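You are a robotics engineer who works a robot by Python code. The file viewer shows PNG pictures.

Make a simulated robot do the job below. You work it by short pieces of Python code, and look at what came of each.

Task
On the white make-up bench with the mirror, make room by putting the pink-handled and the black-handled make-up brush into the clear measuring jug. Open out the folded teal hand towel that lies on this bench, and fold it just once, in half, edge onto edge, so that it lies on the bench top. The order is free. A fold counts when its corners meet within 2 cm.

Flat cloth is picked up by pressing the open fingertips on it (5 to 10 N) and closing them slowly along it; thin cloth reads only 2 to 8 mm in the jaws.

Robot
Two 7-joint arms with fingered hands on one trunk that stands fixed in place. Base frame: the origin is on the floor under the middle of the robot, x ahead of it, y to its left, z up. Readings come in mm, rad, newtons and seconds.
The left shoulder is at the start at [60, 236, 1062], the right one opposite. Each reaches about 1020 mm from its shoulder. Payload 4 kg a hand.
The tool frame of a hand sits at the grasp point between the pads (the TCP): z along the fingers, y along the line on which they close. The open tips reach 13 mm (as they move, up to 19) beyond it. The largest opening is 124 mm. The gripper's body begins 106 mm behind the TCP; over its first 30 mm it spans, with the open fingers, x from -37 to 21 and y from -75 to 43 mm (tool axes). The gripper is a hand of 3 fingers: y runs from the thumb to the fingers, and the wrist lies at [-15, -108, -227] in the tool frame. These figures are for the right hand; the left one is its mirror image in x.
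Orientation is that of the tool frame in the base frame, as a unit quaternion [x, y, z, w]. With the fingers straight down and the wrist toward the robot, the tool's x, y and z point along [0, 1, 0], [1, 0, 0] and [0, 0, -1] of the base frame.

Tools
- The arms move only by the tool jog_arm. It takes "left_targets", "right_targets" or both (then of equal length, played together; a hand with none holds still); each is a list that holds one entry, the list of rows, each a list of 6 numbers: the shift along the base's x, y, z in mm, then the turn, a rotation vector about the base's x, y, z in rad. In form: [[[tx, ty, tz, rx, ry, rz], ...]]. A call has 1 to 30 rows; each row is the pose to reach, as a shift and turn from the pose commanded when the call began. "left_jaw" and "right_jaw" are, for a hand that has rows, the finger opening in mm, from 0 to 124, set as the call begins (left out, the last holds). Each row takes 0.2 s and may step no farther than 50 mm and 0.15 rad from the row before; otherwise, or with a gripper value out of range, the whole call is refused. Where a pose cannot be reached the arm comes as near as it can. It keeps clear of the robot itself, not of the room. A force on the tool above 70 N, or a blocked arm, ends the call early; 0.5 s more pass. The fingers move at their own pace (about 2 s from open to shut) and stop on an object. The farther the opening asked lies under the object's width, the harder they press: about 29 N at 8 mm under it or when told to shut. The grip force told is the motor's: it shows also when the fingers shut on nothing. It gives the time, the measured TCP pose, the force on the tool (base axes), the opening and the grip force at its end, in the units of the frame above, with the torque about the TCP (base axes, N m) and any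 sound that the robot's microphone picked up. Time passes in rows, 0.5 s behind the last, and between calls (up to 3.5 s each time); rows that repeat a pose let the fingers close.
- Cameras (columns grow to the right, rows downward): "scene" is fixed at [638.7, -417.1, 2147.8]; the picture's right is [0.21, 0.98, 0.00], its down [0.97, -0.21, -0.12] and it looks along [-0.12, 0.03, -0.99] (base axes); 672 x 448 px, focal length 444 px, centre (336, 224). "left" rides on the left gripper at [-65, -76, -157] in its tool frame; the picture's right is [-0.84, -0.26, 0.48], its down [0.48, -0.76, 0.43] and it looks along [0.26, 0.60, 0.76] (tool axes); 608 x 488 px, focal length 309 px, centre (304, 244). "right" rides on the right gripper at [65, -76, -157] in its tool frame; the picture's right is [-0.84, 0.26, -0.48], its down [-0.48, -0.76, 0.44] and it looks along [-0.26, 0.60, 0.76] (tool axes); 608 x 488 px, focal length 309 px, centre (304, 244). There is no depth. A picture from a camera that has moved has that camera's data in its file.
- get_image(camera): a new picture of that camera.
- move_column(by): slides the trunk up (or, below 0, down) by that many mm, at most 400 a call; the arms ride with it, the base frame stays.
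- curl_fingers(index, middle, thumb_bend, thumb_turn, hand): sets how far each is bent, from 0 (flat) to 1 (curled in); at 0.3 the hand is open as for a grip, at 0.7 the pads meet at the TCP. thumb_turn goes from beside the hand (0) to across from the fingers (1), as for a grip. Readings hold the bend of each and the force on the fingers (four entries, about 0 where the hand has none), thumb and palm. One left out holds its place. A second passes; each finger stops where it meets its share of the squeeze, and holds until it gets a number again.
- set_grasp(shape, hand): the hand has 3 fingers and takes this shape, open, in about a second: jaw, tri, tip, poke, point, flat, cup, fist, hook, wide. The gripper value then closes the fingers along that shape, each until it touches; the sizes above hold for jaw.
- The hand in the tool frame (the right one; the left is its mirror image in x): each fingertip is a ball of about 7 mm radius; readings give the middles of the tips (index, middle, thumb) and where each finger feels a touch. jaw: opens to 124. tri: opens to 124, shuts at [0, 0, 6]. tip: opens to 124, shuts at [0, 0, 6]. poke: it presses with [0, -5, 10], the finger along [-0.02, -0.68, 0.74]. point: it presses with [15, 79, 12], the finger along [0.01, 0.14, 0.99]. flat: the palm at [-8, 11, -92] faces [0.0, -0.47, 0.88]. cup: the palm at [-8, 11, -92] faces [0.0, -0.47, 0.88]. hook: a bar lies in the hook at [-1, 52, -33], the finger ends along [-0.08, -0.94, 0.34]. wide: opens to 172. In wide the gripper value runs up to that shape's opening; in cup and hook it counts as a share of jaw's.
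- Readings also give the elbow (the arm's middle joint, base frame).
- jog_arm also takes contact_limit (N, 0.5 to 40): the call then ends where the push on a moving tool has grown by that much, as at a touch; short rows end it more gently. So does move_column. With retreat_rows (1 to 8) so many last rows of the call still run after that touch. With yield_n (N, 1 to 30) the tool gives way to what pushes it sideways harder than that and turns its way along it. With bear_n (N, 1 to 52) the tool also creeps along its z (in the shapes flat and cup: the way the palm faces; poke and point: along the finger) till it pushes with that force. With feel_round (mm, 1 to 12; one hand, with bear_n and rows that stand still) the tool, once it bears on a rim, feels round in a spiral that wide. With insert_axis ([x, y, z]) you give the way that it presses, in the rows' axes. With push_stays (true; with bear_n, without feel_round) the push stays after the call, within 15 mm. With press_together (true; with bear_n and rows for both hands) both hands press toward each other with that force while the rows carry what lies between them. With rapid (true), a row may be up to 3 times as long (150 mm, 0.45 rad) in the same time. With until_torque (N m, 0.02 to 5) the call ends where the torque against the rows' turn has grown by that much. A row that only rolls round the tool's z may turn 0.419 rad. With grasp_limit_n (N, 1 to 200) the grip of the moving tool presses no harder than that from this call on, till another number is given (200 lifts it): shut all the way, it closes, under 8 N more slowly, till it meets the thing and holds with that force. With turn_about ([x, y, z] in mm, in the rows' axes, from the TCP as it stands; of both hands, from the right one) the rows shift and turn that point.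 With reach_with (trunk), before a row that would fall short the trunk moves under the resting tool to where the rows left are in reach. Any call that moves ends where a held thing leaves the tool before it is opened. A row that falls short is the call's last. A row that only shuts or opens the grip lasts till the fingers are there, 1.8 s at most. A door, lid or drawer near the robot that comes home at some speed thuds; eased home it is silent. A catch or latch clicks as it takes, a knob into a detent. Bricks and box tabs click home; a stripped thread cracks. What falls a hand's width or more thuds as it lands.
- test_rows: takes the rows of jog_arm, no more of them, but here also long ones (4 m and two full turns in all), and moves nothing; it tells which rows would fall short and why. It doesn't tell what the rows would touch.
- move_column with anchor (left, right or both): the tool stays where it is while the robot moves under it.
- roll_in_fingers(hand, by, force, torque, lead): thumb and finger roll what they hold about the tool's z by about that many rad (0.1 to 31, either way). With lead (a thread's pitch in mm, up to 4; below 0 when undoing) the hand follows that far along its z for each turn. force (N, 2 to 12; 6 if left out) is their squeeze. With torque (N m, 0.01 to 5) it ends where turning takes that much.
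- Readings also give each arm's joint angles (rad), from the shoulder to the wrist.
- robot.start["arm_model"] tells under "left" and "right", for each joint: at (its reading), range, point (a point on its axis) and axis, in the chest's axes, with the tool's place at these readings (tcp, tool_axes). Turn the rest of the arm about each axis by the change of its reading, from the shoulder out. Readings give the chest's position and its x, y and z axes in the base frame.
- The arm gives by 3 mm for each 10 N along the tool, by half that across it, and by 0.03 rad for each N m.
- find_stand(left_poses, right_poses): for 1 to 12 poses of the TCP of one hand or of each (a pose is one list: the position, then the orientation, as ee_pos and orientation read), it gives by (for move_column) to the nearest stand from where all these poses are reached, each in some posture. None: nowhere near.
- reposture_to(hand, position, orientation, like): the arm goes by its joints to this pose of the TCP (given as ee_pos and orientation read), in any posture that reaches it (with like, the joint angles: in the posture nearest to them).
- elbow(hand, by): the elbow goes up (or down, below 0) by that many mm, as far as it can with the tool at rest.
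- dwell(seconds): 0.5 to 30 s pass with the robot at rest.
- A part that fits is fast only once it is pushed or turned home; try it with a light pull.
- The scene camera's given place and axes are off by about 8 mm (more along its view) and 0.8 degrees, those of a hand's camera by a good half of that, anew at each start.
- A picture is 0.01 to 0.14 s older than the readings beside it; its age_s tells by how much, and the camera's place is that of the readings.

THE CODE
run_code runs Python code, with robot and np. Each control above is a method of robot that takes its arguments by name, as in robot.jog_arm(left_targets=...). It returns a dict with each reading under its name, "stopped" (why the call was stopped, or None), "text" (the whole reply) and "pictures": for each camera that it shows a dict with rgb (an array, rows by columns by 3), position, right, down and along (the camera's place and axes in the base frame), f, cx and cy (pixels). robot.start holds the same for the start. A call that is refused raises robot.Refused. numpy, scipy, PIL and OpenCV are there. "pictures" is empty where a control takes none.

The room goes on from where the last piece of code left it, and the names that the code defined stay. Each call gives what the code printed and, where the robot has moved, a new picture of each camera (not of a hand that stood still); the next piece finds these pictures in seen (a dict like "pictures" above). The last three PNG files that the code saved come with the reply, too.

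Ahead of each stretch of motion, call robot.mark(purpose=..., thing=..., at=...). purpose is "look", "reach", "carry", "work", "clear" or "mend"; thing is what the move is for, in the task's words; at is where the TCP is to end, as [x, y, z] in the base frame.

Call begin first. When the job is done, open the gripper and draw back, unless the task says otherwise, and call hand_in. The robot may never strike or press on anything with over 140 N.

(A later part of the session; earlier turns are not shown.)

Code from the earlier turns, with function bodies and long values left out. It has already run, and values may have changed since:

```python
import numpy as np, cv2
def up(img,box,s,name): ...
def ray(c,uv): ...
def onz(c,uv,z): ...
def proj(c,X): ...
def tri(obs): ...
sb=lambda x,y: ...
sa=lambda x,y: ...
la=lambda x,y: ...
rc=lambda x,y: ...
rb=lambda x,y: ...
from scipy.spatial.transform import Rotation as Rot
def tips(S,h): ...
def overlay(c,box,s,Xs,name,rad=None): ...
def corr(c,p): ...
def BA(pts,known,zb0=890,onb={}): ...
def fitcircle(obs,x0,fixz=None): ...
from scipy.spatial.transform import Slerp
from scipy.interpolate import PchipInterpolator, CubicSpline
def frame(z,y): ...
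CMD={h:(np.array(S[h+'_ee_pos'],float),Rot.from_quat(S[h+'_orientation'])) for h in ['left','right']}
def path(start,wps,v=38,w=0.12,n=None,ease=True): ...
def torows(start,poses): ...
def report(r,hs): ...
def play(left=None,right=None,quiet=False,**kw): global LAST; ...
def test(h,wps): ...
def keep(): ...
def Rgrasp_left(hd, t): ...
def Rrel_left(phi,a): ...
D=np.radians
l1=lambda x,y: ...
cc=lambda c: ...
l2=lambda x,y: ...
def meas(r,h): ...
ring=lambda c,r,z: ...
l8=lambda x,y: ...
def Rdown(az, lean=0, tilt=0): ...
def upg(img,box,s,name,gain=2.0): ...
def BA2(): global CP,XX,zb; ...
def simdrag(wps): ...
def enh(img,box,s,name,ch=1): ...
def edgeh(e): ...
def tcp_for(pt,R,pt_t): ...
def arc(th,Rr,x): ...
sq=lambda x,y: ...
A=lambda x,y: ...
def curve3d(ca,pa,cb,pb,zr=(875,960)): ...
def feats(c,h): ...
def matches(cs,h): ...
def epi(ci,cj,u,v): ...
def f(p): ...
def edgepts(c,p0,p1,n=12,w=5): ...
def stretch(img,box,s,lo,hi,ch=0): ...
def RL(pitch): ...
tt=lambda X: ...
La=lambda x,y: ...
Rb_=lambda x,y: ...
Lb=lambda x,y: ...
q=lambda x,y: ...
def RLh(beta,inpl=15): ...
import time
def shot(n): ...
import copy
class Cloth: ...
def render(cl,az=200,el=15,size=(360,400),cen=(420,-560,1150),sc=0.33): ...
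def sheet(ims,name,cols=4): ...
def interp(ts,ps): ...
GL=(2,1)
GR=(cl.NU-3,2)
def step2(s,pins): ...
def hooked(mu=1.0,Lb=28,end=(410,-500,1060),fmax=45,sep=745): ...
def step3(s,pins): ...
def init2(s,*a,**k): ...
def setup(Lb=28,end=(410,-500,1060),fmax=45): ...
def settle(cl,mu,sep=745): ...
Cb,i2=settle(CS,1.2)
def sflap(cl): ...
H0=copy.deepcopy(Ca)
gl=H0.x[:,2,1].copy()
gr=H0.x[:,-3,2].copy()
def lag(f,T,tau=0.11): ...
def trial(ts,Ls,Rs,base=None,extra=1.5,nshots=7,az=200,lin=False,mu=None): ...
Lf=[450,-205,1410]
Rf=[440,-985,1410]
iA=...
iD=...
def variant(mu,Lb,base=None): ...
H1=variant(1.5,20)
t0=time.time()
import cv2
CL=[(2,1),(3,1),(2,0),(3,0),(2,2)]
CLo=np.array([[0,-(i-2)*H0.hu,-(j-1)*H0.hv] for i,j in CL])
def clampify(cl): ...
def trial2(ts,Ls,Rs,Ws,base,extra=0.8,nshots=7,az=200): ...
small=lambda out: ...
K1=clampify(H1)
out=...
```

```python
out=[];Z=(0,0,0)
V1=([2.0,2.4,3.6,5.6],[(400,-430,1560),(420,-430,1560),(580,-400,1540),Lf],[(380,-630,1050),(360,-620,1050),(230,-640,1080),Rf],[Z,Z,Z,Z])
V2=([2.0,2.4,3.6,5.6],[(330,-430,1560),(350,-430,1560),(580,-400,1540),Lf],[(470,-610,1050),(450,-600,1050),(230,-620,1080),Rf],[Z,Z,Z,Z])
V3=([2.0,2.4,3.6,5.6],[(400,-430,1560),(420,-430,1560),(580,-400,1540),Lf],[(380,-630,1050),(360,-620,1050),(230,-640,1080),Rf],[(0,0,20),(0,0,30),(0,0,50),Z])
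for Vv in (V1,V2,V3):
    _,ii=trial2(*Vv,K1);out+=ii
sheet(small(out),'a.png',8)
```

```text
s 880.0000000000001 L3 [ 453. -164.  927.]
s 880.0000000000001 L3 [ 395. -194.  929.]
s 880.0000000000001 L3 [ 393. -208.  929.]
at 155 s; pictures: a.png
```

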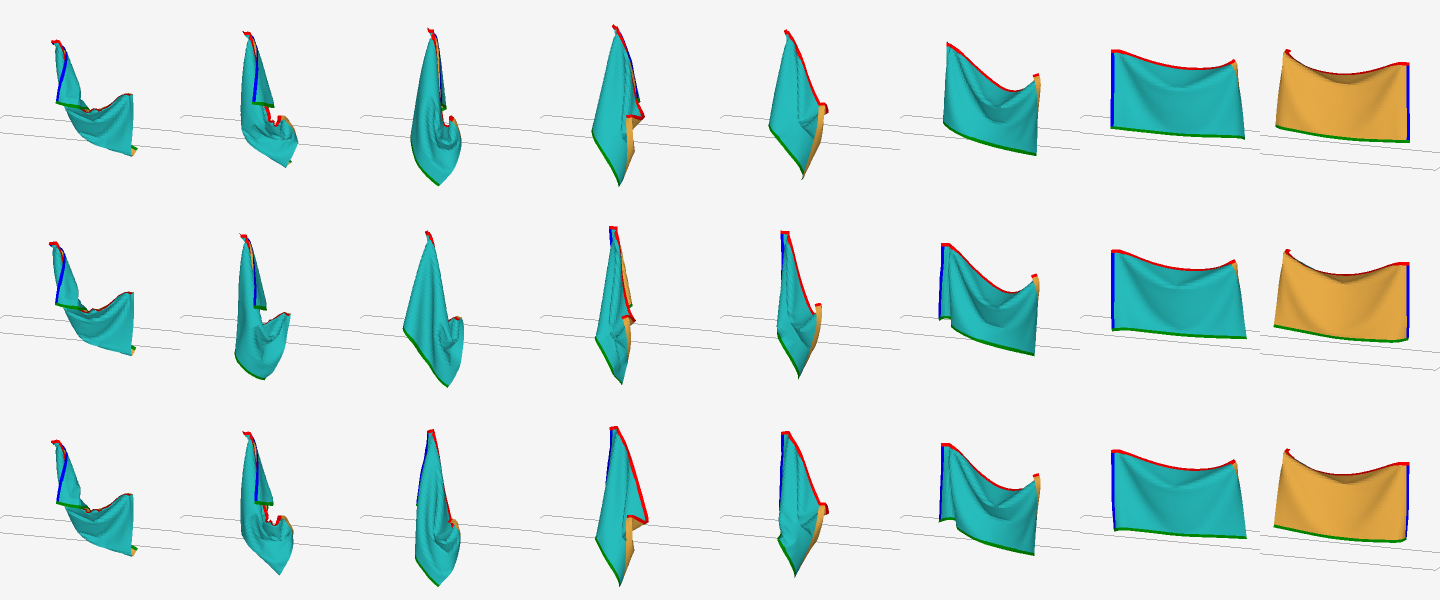

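```python
def pathT(start,ts,wps):
    ts=[0]+list(ts);f=PchipInterpolator(ts,np.array([start[0]]+[np.array(p,float) for p,_ in wps]),axis=0)
    sl_=Slerp(ts,Rot.concatenate([start[1]]+[q for _,q in wps]));N=int(round(ts[-1]/0.2));u=np.arange(0,N+1)*0.2
    g=np.linspace(0,ts[-1],600);vel=np.minimum(1,np.minimum(g,ts[-1]-g)/0.5+0.1);cs=np.cumsum(vel);cs=(cs-cs[0])/(cs[-1]-cs[0])*ts[-1];tt=np.clip(np.interp(u,g,cs),0,ts[-1])
    pp=f(tt);rr=sl_(tt);print('max step',np.linalg.norm(np.diff(pp,axis=0),axis=1).max().round(1),(rr[1:]*rr[:-1].inv()).magnitude().max().round(3))
    return list(zip(pp[1:],rr[1:]))
Rz=lambda a:Rot.from_rotvec([0,0,D(a)])
ts=[1.7,3.6,5.2]
pl=pathT(CMD['left'],ts,[((410,-350,1510),RLh(15)),((370,-430,1560),Rz(10)*RLh(25)),((560,-400,1540),Rz(20)*RLh(35))])
pr=pathT(CMD['right'],ts,[((450,-830,1190),Rdown(-80,0)),((420,-625,1050),Rdown(-85,-30)),((215,-635,1075),Rdown(-105,-25))])
print(robot.test_rows(left_targets=[torows(CMD['left'],pl)],right_targets=[torows(CMD['right'],pr)])['text'])
print([int(np.linalg.norm(a[0]-b[0])) for a,b in zip(pl,pr)])
e1=(pl[-1],pr[-1])
pl2=pathT(e1[0],[1.4,3.4],[((530,-320,1490),RLh(20)),((470,-205,1410),RLh(10))]);pr2=pathT(e1[1],[1.4,3.4],[((270,-820,1210),Rdown(-90,5)),((460,-985,1410),Rdown(-76,35))])
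print([int(np.linalg.norm(a[0]-b[0])) for a,b in zip(pl2,pr2)])
allL=pl+[pl[-1]]*5+pl2;allR=pr+[pr[-1]]*5+pr2;tt=0.2*np.arange(1,len(allL)+1)
Ws=[np.degrees((q*RLh(0).inv()).as_rotvec()) for _,q in allL]
out=[]
K0=clampify(H0)
for base in (K1,K0):
    _,ii=trial2(tt,[p for p,_ in allL],[p for p,_ in allR],Ws,base,nshots=15);out+=ii
sheet(small(out),'a.png',8)
```

```text
max step 37.8 0.033
max step 37.7 0.078
left hand would fall short: row 11, 12, 13, 14, 15, 16, 17, 18, 19, 20, 21, 22, 23, 24, 25, 26 (row 11: the arm is stretched; short by 17.0 mm and 0.035 rad; no clear posture reaches the last pose from here; with reach_with the robot looks for a place from which the rows are in reach)
left fingertips at the last pose, as now bent (base frame): [[568.0, -406.0, 1541.0], [564.0, -390.0, 1536.0], [555.0, -401.0, 1528.0]]
right fingertips at the last pose, as now bent (base frame): [[223.0, -636.0, 1071.0], [205.0, -632.0, 1071.0], [218.0, -621.0, 1076.0]]
[725, 703, 676, 652, 632, 614, 599, 587, 576, 565, 554, 546, 542, 541, 543, 546, 548, 547, 546, 544, 546, 553, 569, 592, 614, 624]
max step 17.7 0.071
max step 39.6 0.095
[622, 618, 614, 614, 616, 621, 628, 636, 647, 660, 675, 693, 712, 733, 756, 772, 780]
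clamp turn [ 0.52 -1.41 -0.42]
s 880.0000000000001 L3 [ 518. -169.  929.]
s 880.0000000000001 L3 [ 436. -172.  927.]
at 158 s; pictures: scene, a.png
```

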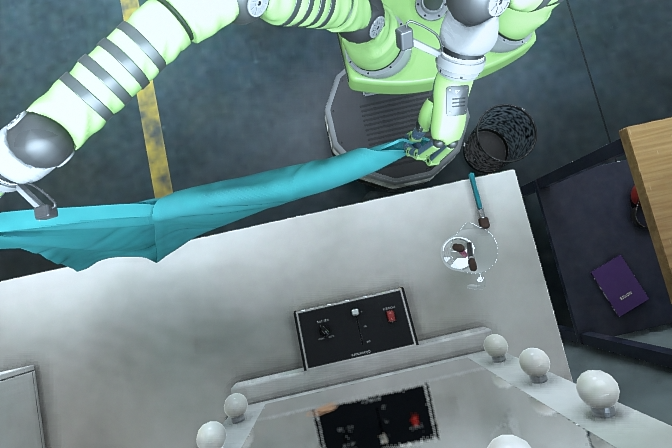

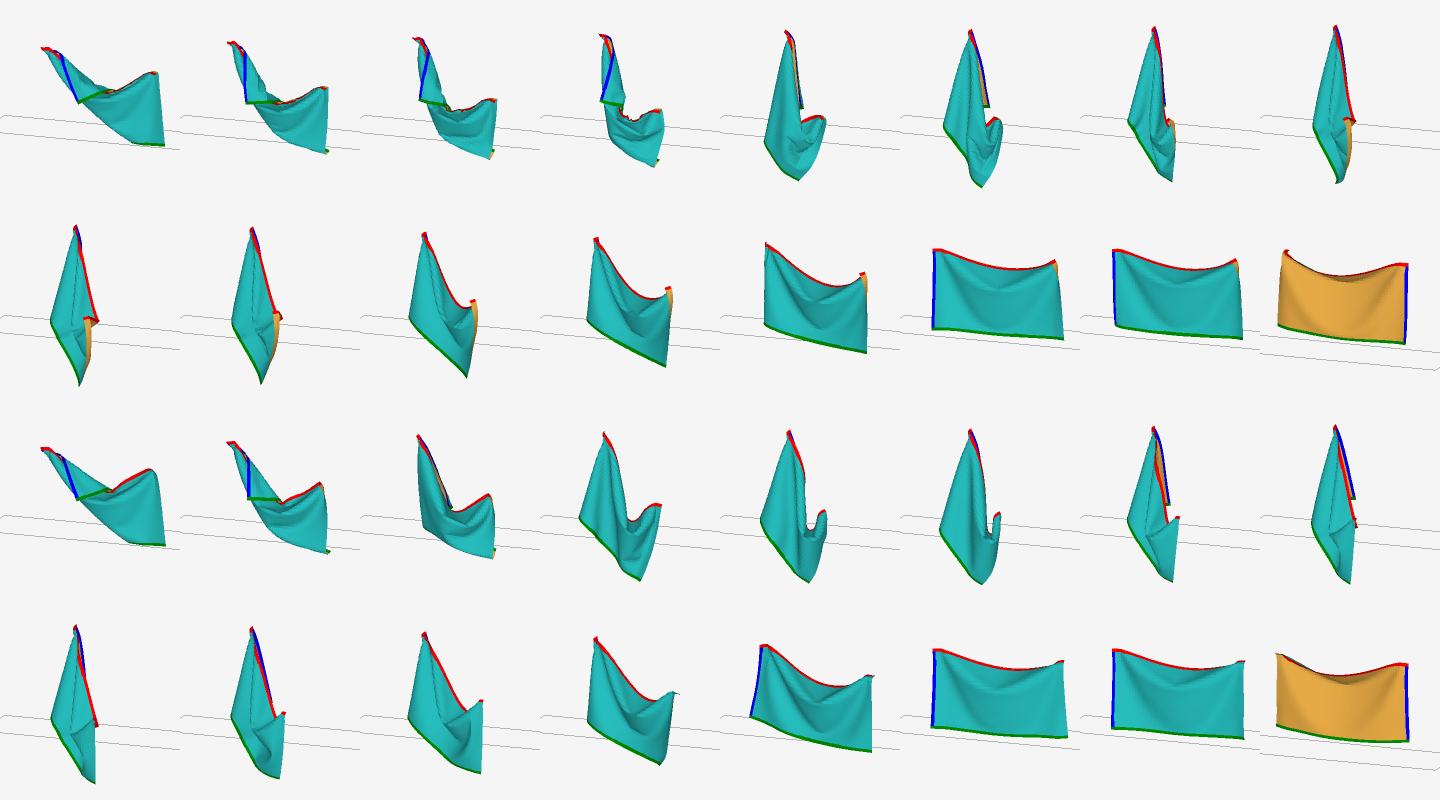

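```python
pl=pathT(CMD['left'],ts,[((410,-320,1460),RLh(12,18)),((365,-385,1495),Rz(5)*RLh(25,22)),((555,-355,1480),Rz(10)*RLh(35,22))])
pr=pathT(CMD['right'],ts,[((440,-810,1160),Rdown(-80,0)),((405,-585,985),Rdown(-85,-35)),((210,-595,1015),Rdown(-105,-30))])
print(robot.test_rows(left_targets=[torows(CMD['left'],pl)],right_targets=[torows(CMD['right'],pr)])['text'])
print([int(np.linalg.norm(a[0]-b[0])) for a,b in zip(pl,pr)])
for k in (8,13,17,21,25):
    p,q=pr[k];print(k,np.round(p),'wrist',np.round(p+q.apply([-15,-108,-227])),'cam',np.round(p+q.apply([65,-76,-157])),'left',np.round(pl[k][0]),'lwrist',np.round(pl[k][0]+pl[k][1].apply([15,-108,-227])))
```

```text
max step 37.7 0.028
max step 43.4 0.078
every row is in reach
left fingertips at the last pose, as now bent (base frame): [[561.0, -363.0, 1482.0], [561.0, -347.0, 1475.0], [550.0, -356.0, 1468.0]]
right fingertips at the last pose, as now bent (base frame): [[218.0, -595.0, 1011.0], [200.0, -592.0, 1011.0], [213.0, -581.0, 1017.0]]
[725, 705, 679, 655, 634, 615, 599, 585, 573, 561, 550, 542, 538, 538, 542, 546, 548, 548, 547, 547, 549, 557, 573, 596, 616, 626]
8 [ 440. -806. 1156.] wrist [ 407. -705. 1384.] cam [ 491. -722. 1314.] left [ 409. -321. 1461.] lwrist [ 259. -237. 1644.]
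13 [ 427. -647. 1028.] wrist [ 408. -628. 1278.] cam [ 488. -623. 1202.] left [ 377. -368. 1486.] lwrist [ 201. -284. 1646.]
17 [ 401. -585.  985.] wrist [ 389. -626. 1233.] cam [ 468. -607. 1157.] left [ 366. -385. 1495.] lwrist [ 172. -304. 1633.]
21 [ 313. -587.  991.] wrist [ 296. -614. 1241.] cam [ 376. -614. 1165.] left [ 445. -376. 1490.] lwrist [ 235. -305. 1611.]
25 [ 210. -595. 1015.] wrist [ 190. -610. 1266.] cam [ 270. -624. 1189.] left [ 555. -355. 1480.] lwrist [ 335. -293. 1586.]
at 162 s; pictures: scene
```

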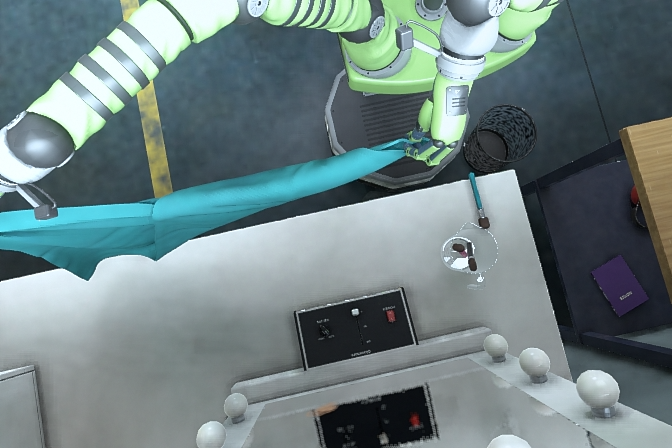

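```python
robot.mark(purpose='mend',thing='teal hand towel',at=pr[-1][0].tolist())
r=play(left=pl,right=pr)
```

```text
stopped: None t 167.4
left pos [554.9, -354.0, 1481.5] F [-0.7, 0.4, -1.1] w 0.3 gf 14.4 ff [0.1, 0.0, 0.0, 0.0, 0.0, 0.0]
   tips [[-8.5, 3.3, 5.5], [9.2, 2.9, 5.8], [1.8, -11.3, 6.8]] q [-0.958, 0.883, 0.504, 0.869, -1.681, 1.281, 1.562] elb [233.3, 50.6, 1469.0]
right pos [211.2, -595.0, 1017.0] F [0.2, -0.4, -0.5] w 0.1 gf 16.6 ff [0.0, 0.0, 0.0, 0.1, 0.0, 0.0]
   tips [[7.8, 0.1, 5.9], [-8.7, 2.3, 4.8], [-2.0, -11.0, 7.2]] q [1.054, -0.084, -0.117, 2.229, -0.384, 0.606, 0.935] elb [56.3, -378.6, 1530.5]
at 167 s; pictures: scene, right, left
```

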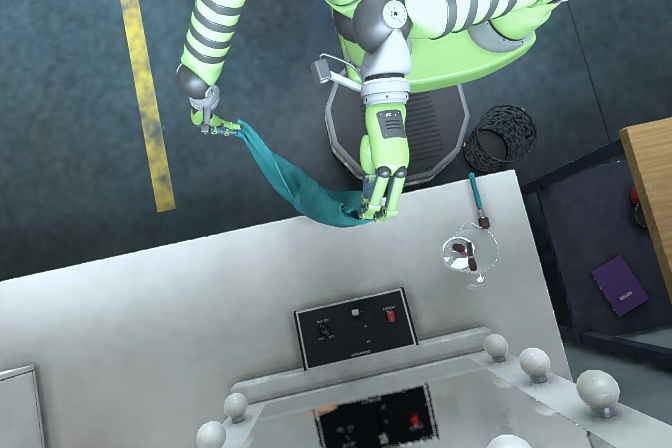

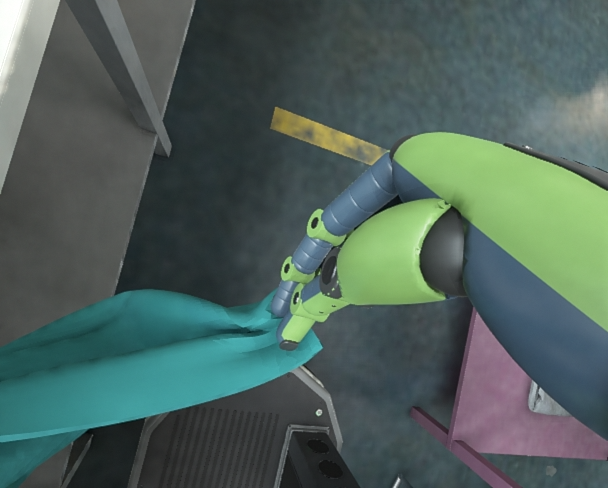

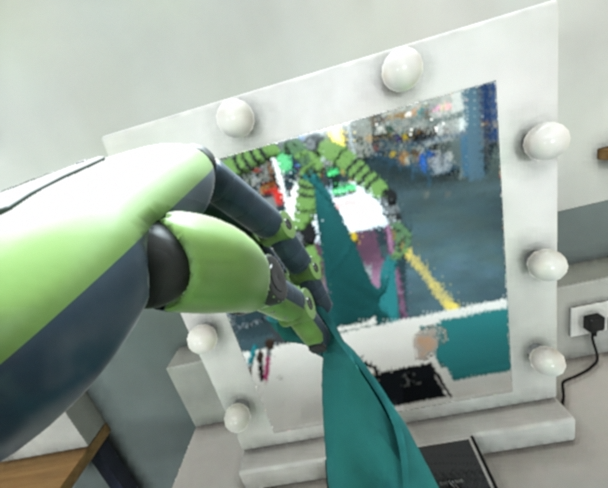

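```python
P=keep();Q={n:shot(n) for n in ['scene','left','right']}
enh(Q['scene']['rgb'],(200,100,420,250),6,'a.png')
enh(Q['left']['rgb'],(260,280,480,488),5,'b.png')
up(Q['left']['rgb'],(260,140,440,340),5,'c.png')
```

```text
at 169 s; pictures: a.png, b.png, c.png
```

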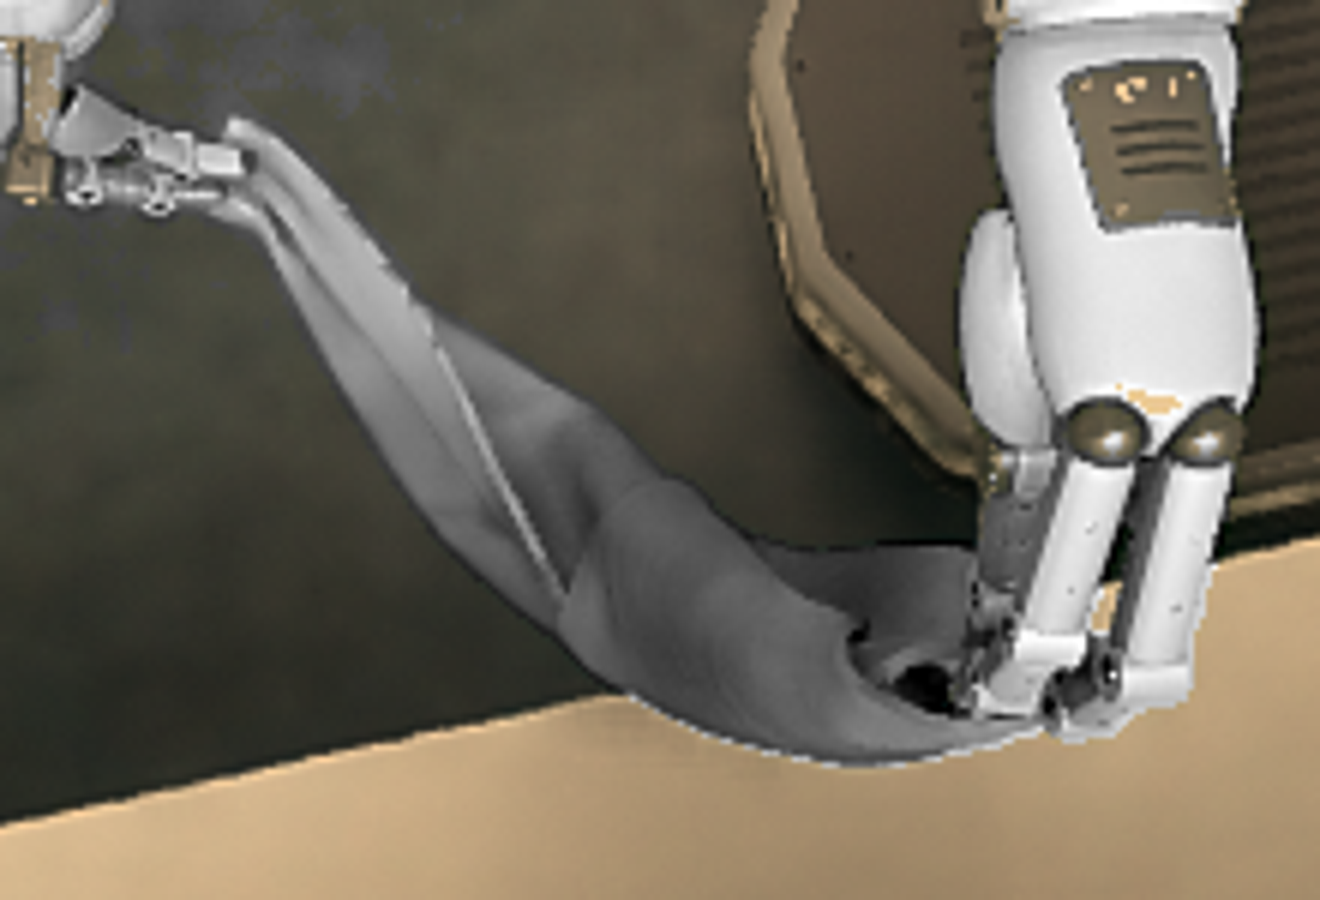

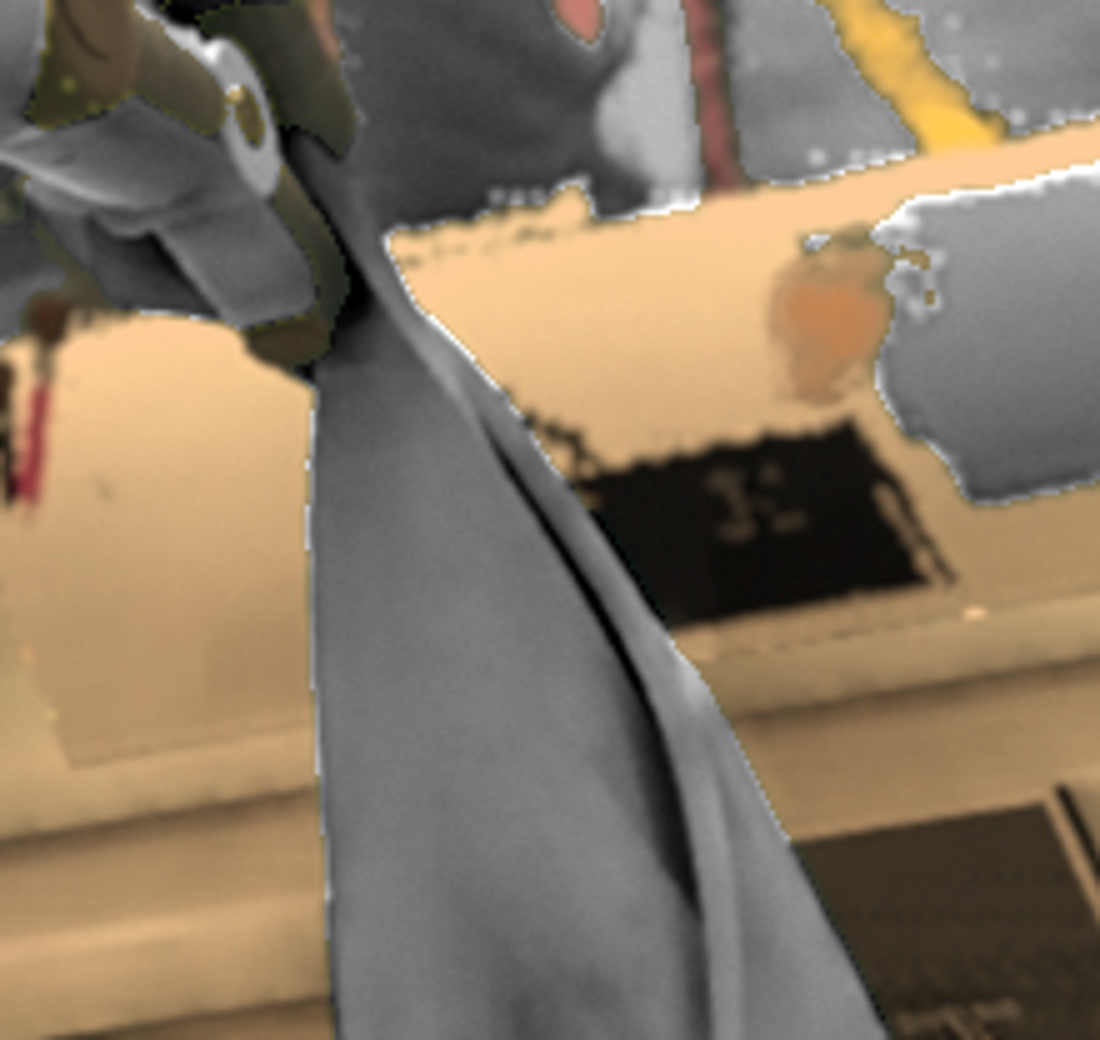

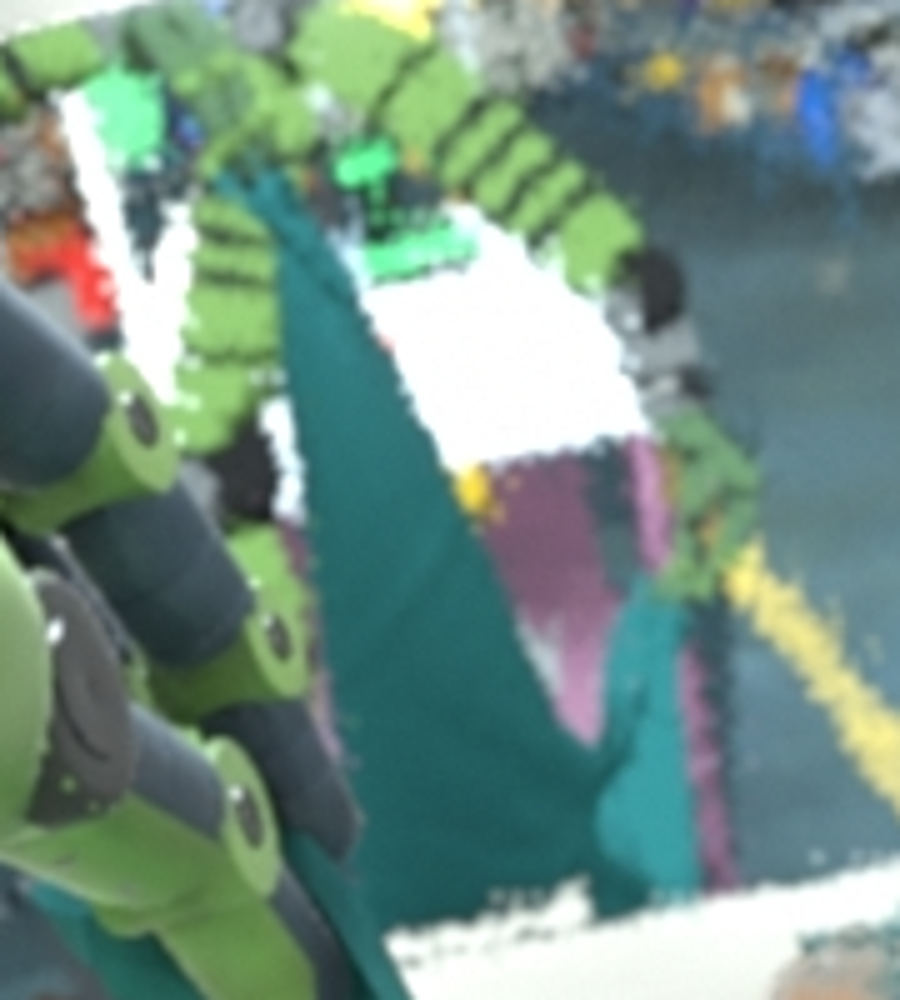

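```python
c=cc(Q['scene']);GLp=np.array(CMD['left'][0]);G=np.array(CMD['right'][0])
for nm,uv in [('L3?',(313,180)),('cross',(294,201)),('short edge',(341.5,204)),('short2',(326,191)),('rope',(272,154))]:
    print(nm,[(np.round(onz(c,uv,z)).astype(int).tolist(),int(np.linalg.norm(onz(c,uv,z)-GLp)),int(np.linalg.norm(onz(c,uv,z)-G))) for z in ([900,950,1000,1050,1100] if nm[0]!='s' else [1100,1200,1300,1400])])
ims=[shot('scene')['rgb'].astype(float) for _ in range(6)];avg=np.mean(ims,0)
enh(avg,(230,110,390,240),8,'a.png')
enh(Q['right']['rgb'],(0,260,340,488),4,'b.png')
```

```text
L3? [([360, -423, 900], 615, 255), ([371, -423, 950], 565, 244), ([383, -423, 1000], 514, 244), ([394, -423, 1050], 464, 254), ([406, -423, 1100], 413, 274)]
cross [([407, -488, 900], 613, 252), ([417, -485, 950], 563, 242), ([426, -482, 1000], 513, 244), ([436, -480, 1050], 463, 256), ([445, -477, 1100], 413, 276)]
short edge [([476, -369, 1100], 388, 359), ([493, -374, 1200], 287, 403), ([509, -379, 1300], 187, 466), ([525, -384, 1400], 90, 540)]
short2 [([438, -398, 1100], 399, 313), ([458, -400, 1200], 299, 365), ([478, -402, 1300], 201, 436), ([498, -404, 1400], 109, 517)]
rope [([261, -522, 900], 671, 145), ([276, -517, 950], 620, 121), ([292, -513, 1000], 569, 116), ([308, -509, 1050], 519, 134), ([323, -505, 1100], 469, 167)]
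at 169 s; pictures: a.png, b.png
```

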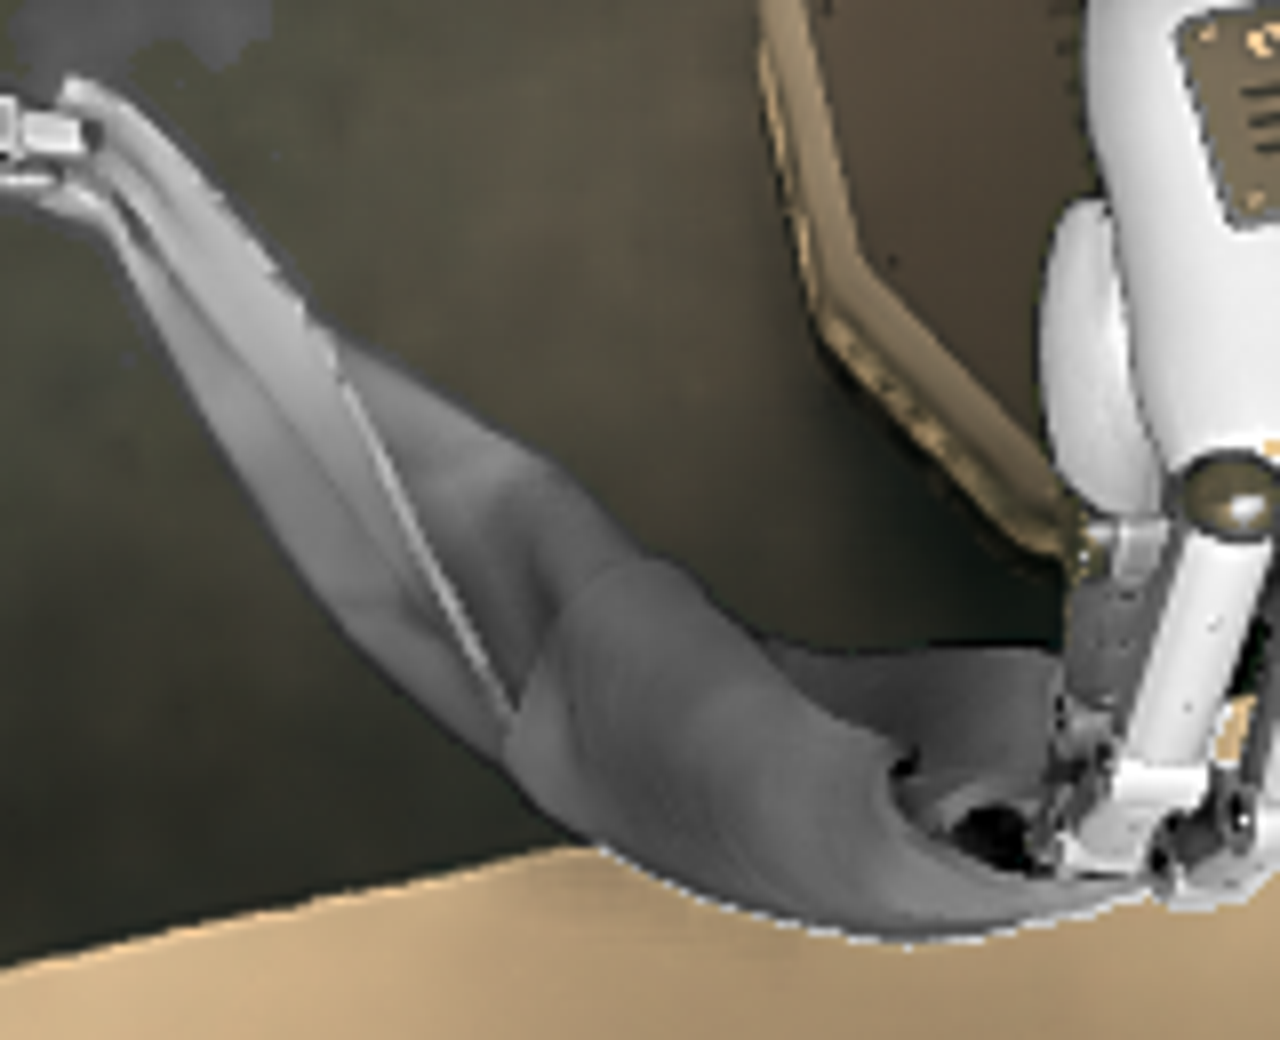

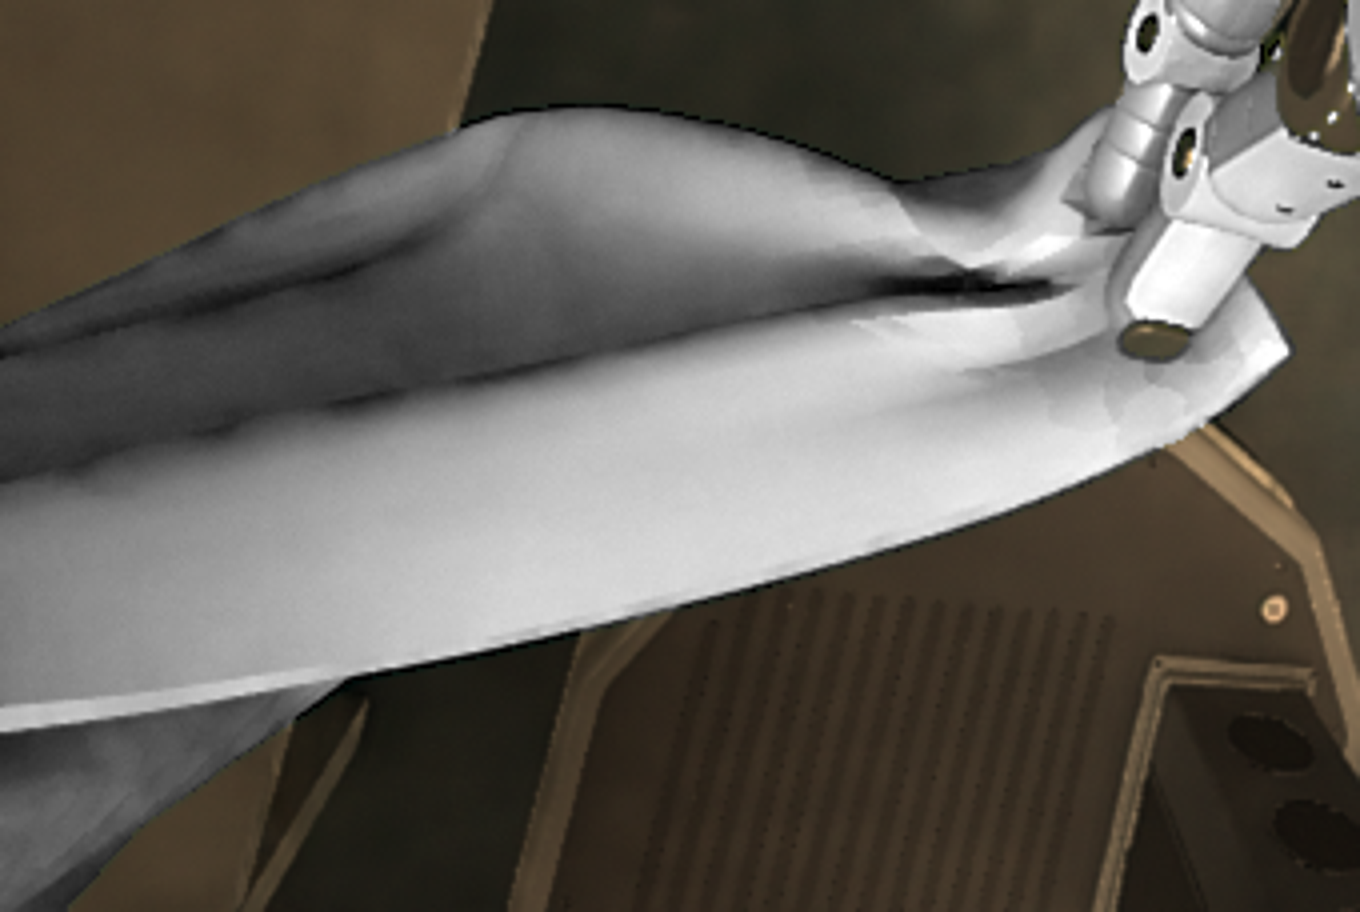

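```python
def sim(cl,PL,PR,extra=0.6,nshots=3,views=(200,),R0=RLh(0)):
    cl=copy.deepcopy(cl);ts_=0.2*np.arange(len(PL)+1);T=ts_[-1]+extra
    q0=cl.x[:,2,1].copy();p0=np.array([cl.x[:,i,j] for i,j in CL])-q0;Rc,_=Rot.align_vectors(p0[1:],CLo[1:])
    fl=lag(interp(ts_,[q0]+[p for p,_ in PL]),T);fr=lag(interp(ts_,[cl.x[:,-3,2].copy()]+[p for p,_ in PR]),T)
    fw=lag(interp(ts_,[Rc.as_rotvec()]+[(q*R0.inv()).as_rotvec() for _,q in PL]),T)
    tt=np.arange(0,T+0.01,0.0005);Mx=Rot.from_rotvec([fw(t) for t in tt]).as_matrix();ims=[];t0=0
    def pf(t):
        t+=t0;q=fl(t)+CLo@Mx[min(len(tt)-1,int(t/0.0005))].T;return {**dict(zip(CL,q)),GR:fr(t)}
    for k in range(nshots):
        cl.run(T/nshots,pf);t0+=T/nshots;ims+=[render(cl,a) for a in views]
    return cl,ims
def rendercam(cl,c,box=(180,60,420,300),s=1.5):
    X=cl.x.transpose(1,2,0);r_=X-np.array(c['position']);z=r_@np.array(c['along'])
    uv=np.stack([c['cx']+c['f']*(r_@np.array(c['right']))/z-box[0],c['cy']+c['f']*(r_@np.array(c['down']))/z-box[1]],-1)*s
    q=lambda A:np.stack([A[:-1,:-1],A[1:,:-1],A[1:,1:],A[:-1,1:]],2);Qd=q(X);uq=(q(uv)*8).astype(np.int32);dep=q(z).mean(2)
    n=np.cross(Qd[:,:,2]-Qd[:,:,0],Qd[:,:,3]-Qd[:,:,1]);n/=np.linalg.norm(n,axis=2,keepdims=True);f=q(r_).mean(2);f/=np.linalg.norm(f,axis=2,keepdims=True);nf=(n*f).sum(2)
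    im=np.full((400,360,3),245,np.uint8)
    for k in np.argsort(-dep.ravel()):
        i,j=divmod(k,cl.NV-1);col=np.array([40,190,190]) if nf[i,j]>0 else np.array([230,170,70])
        if j==0: col=np.array([255,0,0])
        if i==0 and j>0: col=np.array([0,0,255])
        if j==cl.NV-2: col=np.array([0,140,0])
        cv2.fillConvexPoly(im,uq[i,j],tuple(int(v) for v in col*(0.45+0.55*abs(nf[i,j]))),shift=3)
    return im
out=[];ST={}
for nm,base in [('K1',K1),('soft',clampify(variant(1.5,14))),('big',clampify(variant(1.5,20,Cb)))]:
    cl,ii=sim(base,pl,pr,extra=1.0,nshots=3,views=(170,));ST[nm]=cl;out+=ii+[rendercam(cl,c)];print(nm,np.round(cl.x[:,0,-1]))
sheet(out,'a.png')
```

```text
clamp turn [ 0.52 -1.41 -0.42]
clamp turn [ 0.45 -1.99 -0.56]
K1 [ 393. -471. 1075.]
soft [ 406. -412. 1077.]
big [ 429. -364. 1073.]
at 169 s; pictures: a.png
```

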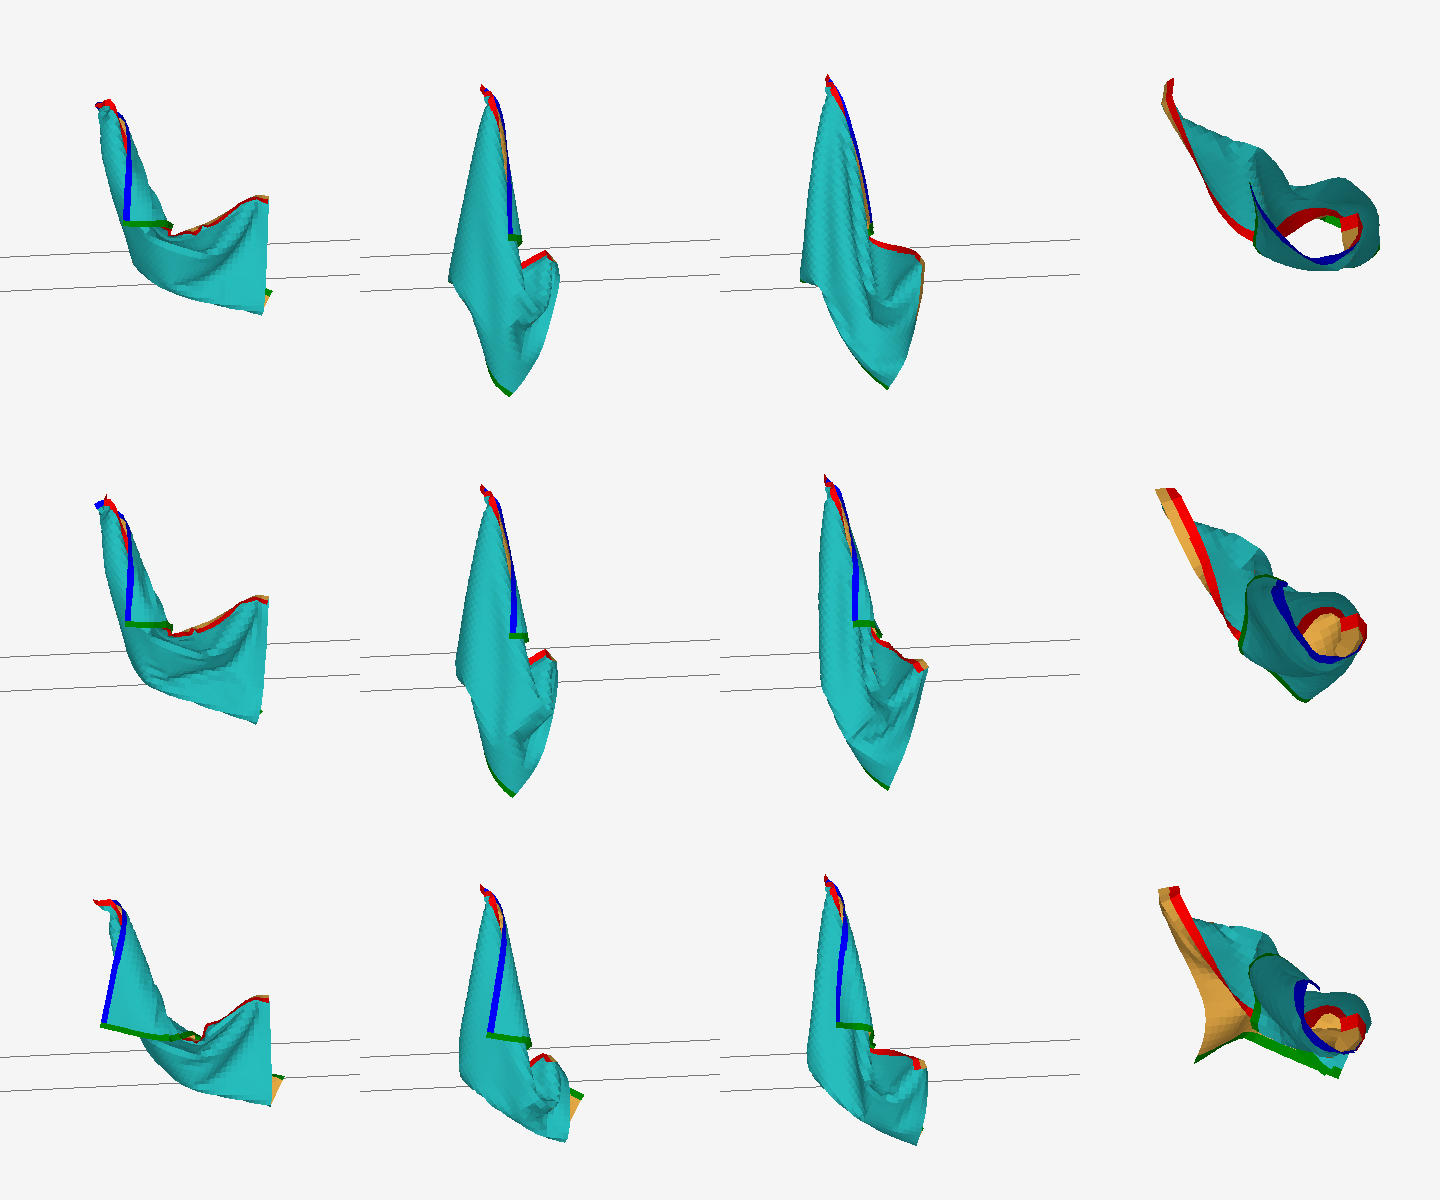

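```python
import io,contextlib
def two(ts,LW,RW,s0=None):
    s0=s0 or (CMD['left'],CMD['right'])
    with contextlib.redirect_stdout(io.StringIO()):
        return pathT(s0[0],ts,LW),pathT(s0[1],ts,RW)
FL=((470,-205,1410),RLh(10));FR=((460,-985,1410),Rdown(-76,35))
def finish(PL,PR):
    a,b=two([1.6,3.8],[((540,-330,1460),RLh(20)),FL],[((230,-800,1170),Rdown(-90,5)),FR],(PL[-1],PR[-1]));return PL+a,PR+b
qL=RLh(40,35);qR=Rdown(-120,-30)
cands={}
cands['orbit']=two([1.4,2.6,3.8],[((480,-450,1470),qL),((540,-490,1450),qL),((600,-460,1440),qL)],[((380,-560,900),qR),((380,-400,880),qR),((220,-450,950),qR)])
cands['orbit_hi']=two([1.4,2.6,3.8],[((480,-450,1470),qL),((540,-490,1450),qL),((600,-460,1440),qL)],[((340,-560,1000),qR),((380,-400,1020),qR),((220,-450,1080),qR)])
cands['deep']=two([1.6,2.2,3.8],[((370,-420,1480),qL),((370,-420,1480),qL),((560,-450,1450),qL)],[((380,-560,780),qR),((360,-540,760),qR),((200,-500,900),qR)])
out=[]
for nm,(a,b) in cands.items():
    cl,ii=sim(ST['big'],a,b,extra=0,nshots=4,views=(170,));out+=ii+[rendercam(cl,c)]
    A,B_=finish(a,b);cl,ii=sim(cl,A[len(a):],B_[len(a):],extra=1,nshots=3,views=(200,));out+=ii;print(nm,sflap(cl),np.round(cl.x[:,0,-1]))
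sheet(small(out),'a.png',8)
```

```text
orbit 880.0000000000001 [ 472. -164.  926.]
orbit_hi 140.8 [ 367. -626. 1261.]
deep 70.4 [ 417. -653. 1306.]
at 169 s; pictures: a.png
```

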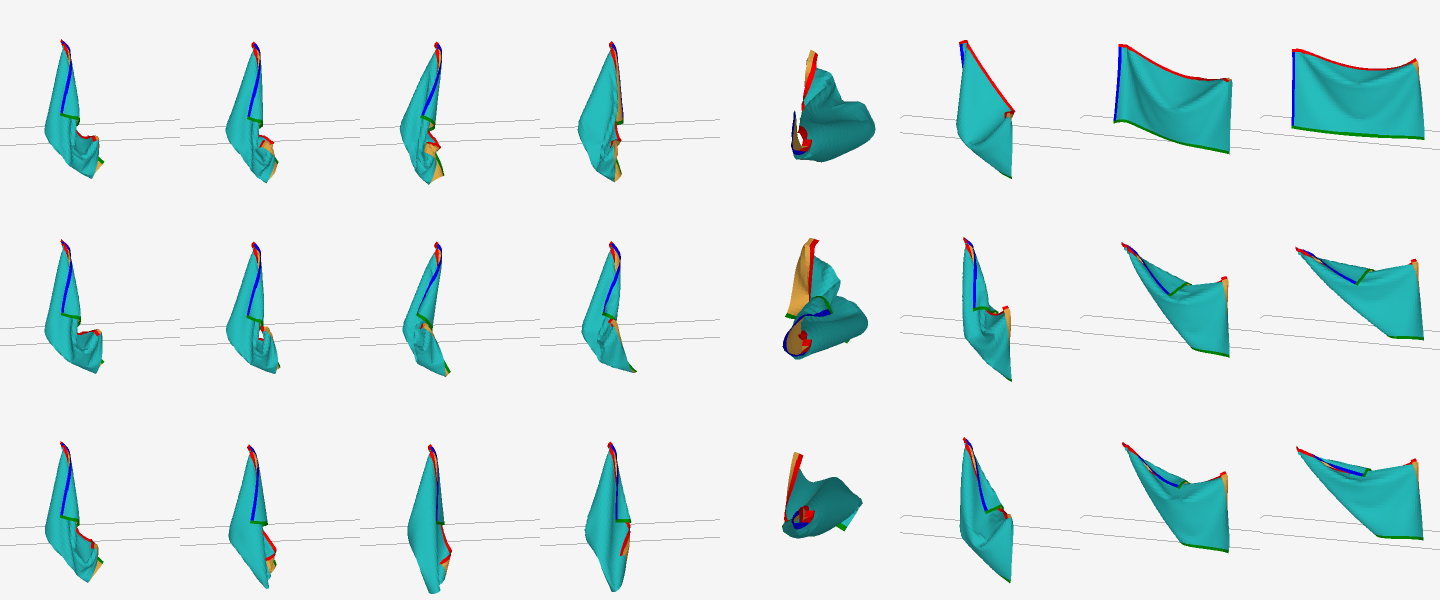

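```python
Ry=lambda a:Rot.from_rotvec([0,D(a),0])
def clear(cl,p,q):
    X=cl.x.reshape(3,-1).T;m=(np.hypot((np.arange(len(X))//cl.NV-(cl.NU-3))*cl.hu,(np.arange(len(X))%cl.NV-2)*cl.hv)>90)
    Y=q.inv().apply(X[m]-p);o=[]
    for cen,rad in [([0,0,-45],35),([0,-10,-100],50),([-8,-55,-170],50),([-15,-108,-227],55),([65,-76,-157],25)]:
        o.append(int((np.linalg.norm(Y-np.array(cen),axis=1)-rad).min()))
    return o
tsO=[1.4,2.8,4.0]
LW=[((470,-440,1470),RLh(40,35)),((530,-490,1450),RLh(42,42)),((600,-460,1430),RLh(45,42))]
RW=[((360,-590,880),Ry(-25)*Rdown(-115,-30)),((365,-375,845),Ry(-40)*Rdown(-130,-30)),((230,-410,920),Ry(-25)*Rdown(-130,-30))]
a,b=two(tsO,LW,RW)
print(robot.test_rows(left_targets=[torows(CMD['left'],a)],right_targets=[torows(CMD['right'],b)])['text'])
print([int(np.linalg.norm(p[0]-q[0])) for p,q in zip(a,b)])
for p,q in RW: print(np.round(np.array(p)+q.apply([-15,-108,-227])))
out=[]
for nm in ['big','soft']:
    cl=ST[nm]
    for k in range(0,20,5):
        cl,ii=sim(cl,a[k:k+5],b[k:k+5],extra=0.2,nshots=1,views=(170,));out+=ii;print(clear(cl,cl.x[:,-3,2],b[k+4][1]),end=' ')
    out+=[rendercam(cl,c)]
    A,B_=finish(a,b);cl,ii=sim(cl,A[len(a):],B_[len(a):],extra=1,nshots=3,views=(200,));out+=ii;print(nm,sflap(cl),np.round(cl.x[:,0,-1]))
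sheet(out,'a.png',4)
```

```text
right hand would fall short: row 11, 12, 13, 14, 15, 16, 17, 18, 19, 20 (row 11: joint 4 at its end (1 is at the shoulder); short by 7.0 mm and 0.0 rad; the last pose is in reach with the trunk moved by -300.0 mm; with reach_with the robot looks for a place from which the rows are in reach)
left fingertips at the last pose, as now bent (base frame): [[602.0, -469.0, 1435.0], [610.0, -457.0, 1426.0], [597.0, -463.0, 1419.0]]
right fingertips at the last pose, as now bent (base frame): [[239.0, -413.0, 921.0], [226.0, -404.0, 914.0], [236.0, -398.0, 925.0]]
[621, 612, 605, 604, 608, 612, 617, 619, 617, 617, 621, 629, 636, 637, 634, 631, 628, 628, 630, 632]
[ 234. -602. 1098.]
[ 185. -381. 1021.]
[ 102. -416. 1137.]
[90, 121, 140, 150, 130] [27, 50, 78, 103, 62] [37, 63, 114, 156, 97] [89, 119, 191, 254, 193] big 880.0000000000001 [ 452. -163.  927.]
[89, 120, 135, 148, 124] [38, 61, 93, 118, 69] [31, 60, 119, 163, 95] [87, 117, 192, 257, 194] soft 880.0000000000001 [ 476. -164.  926.]
at 169 s; pictures: scene, a.png
```

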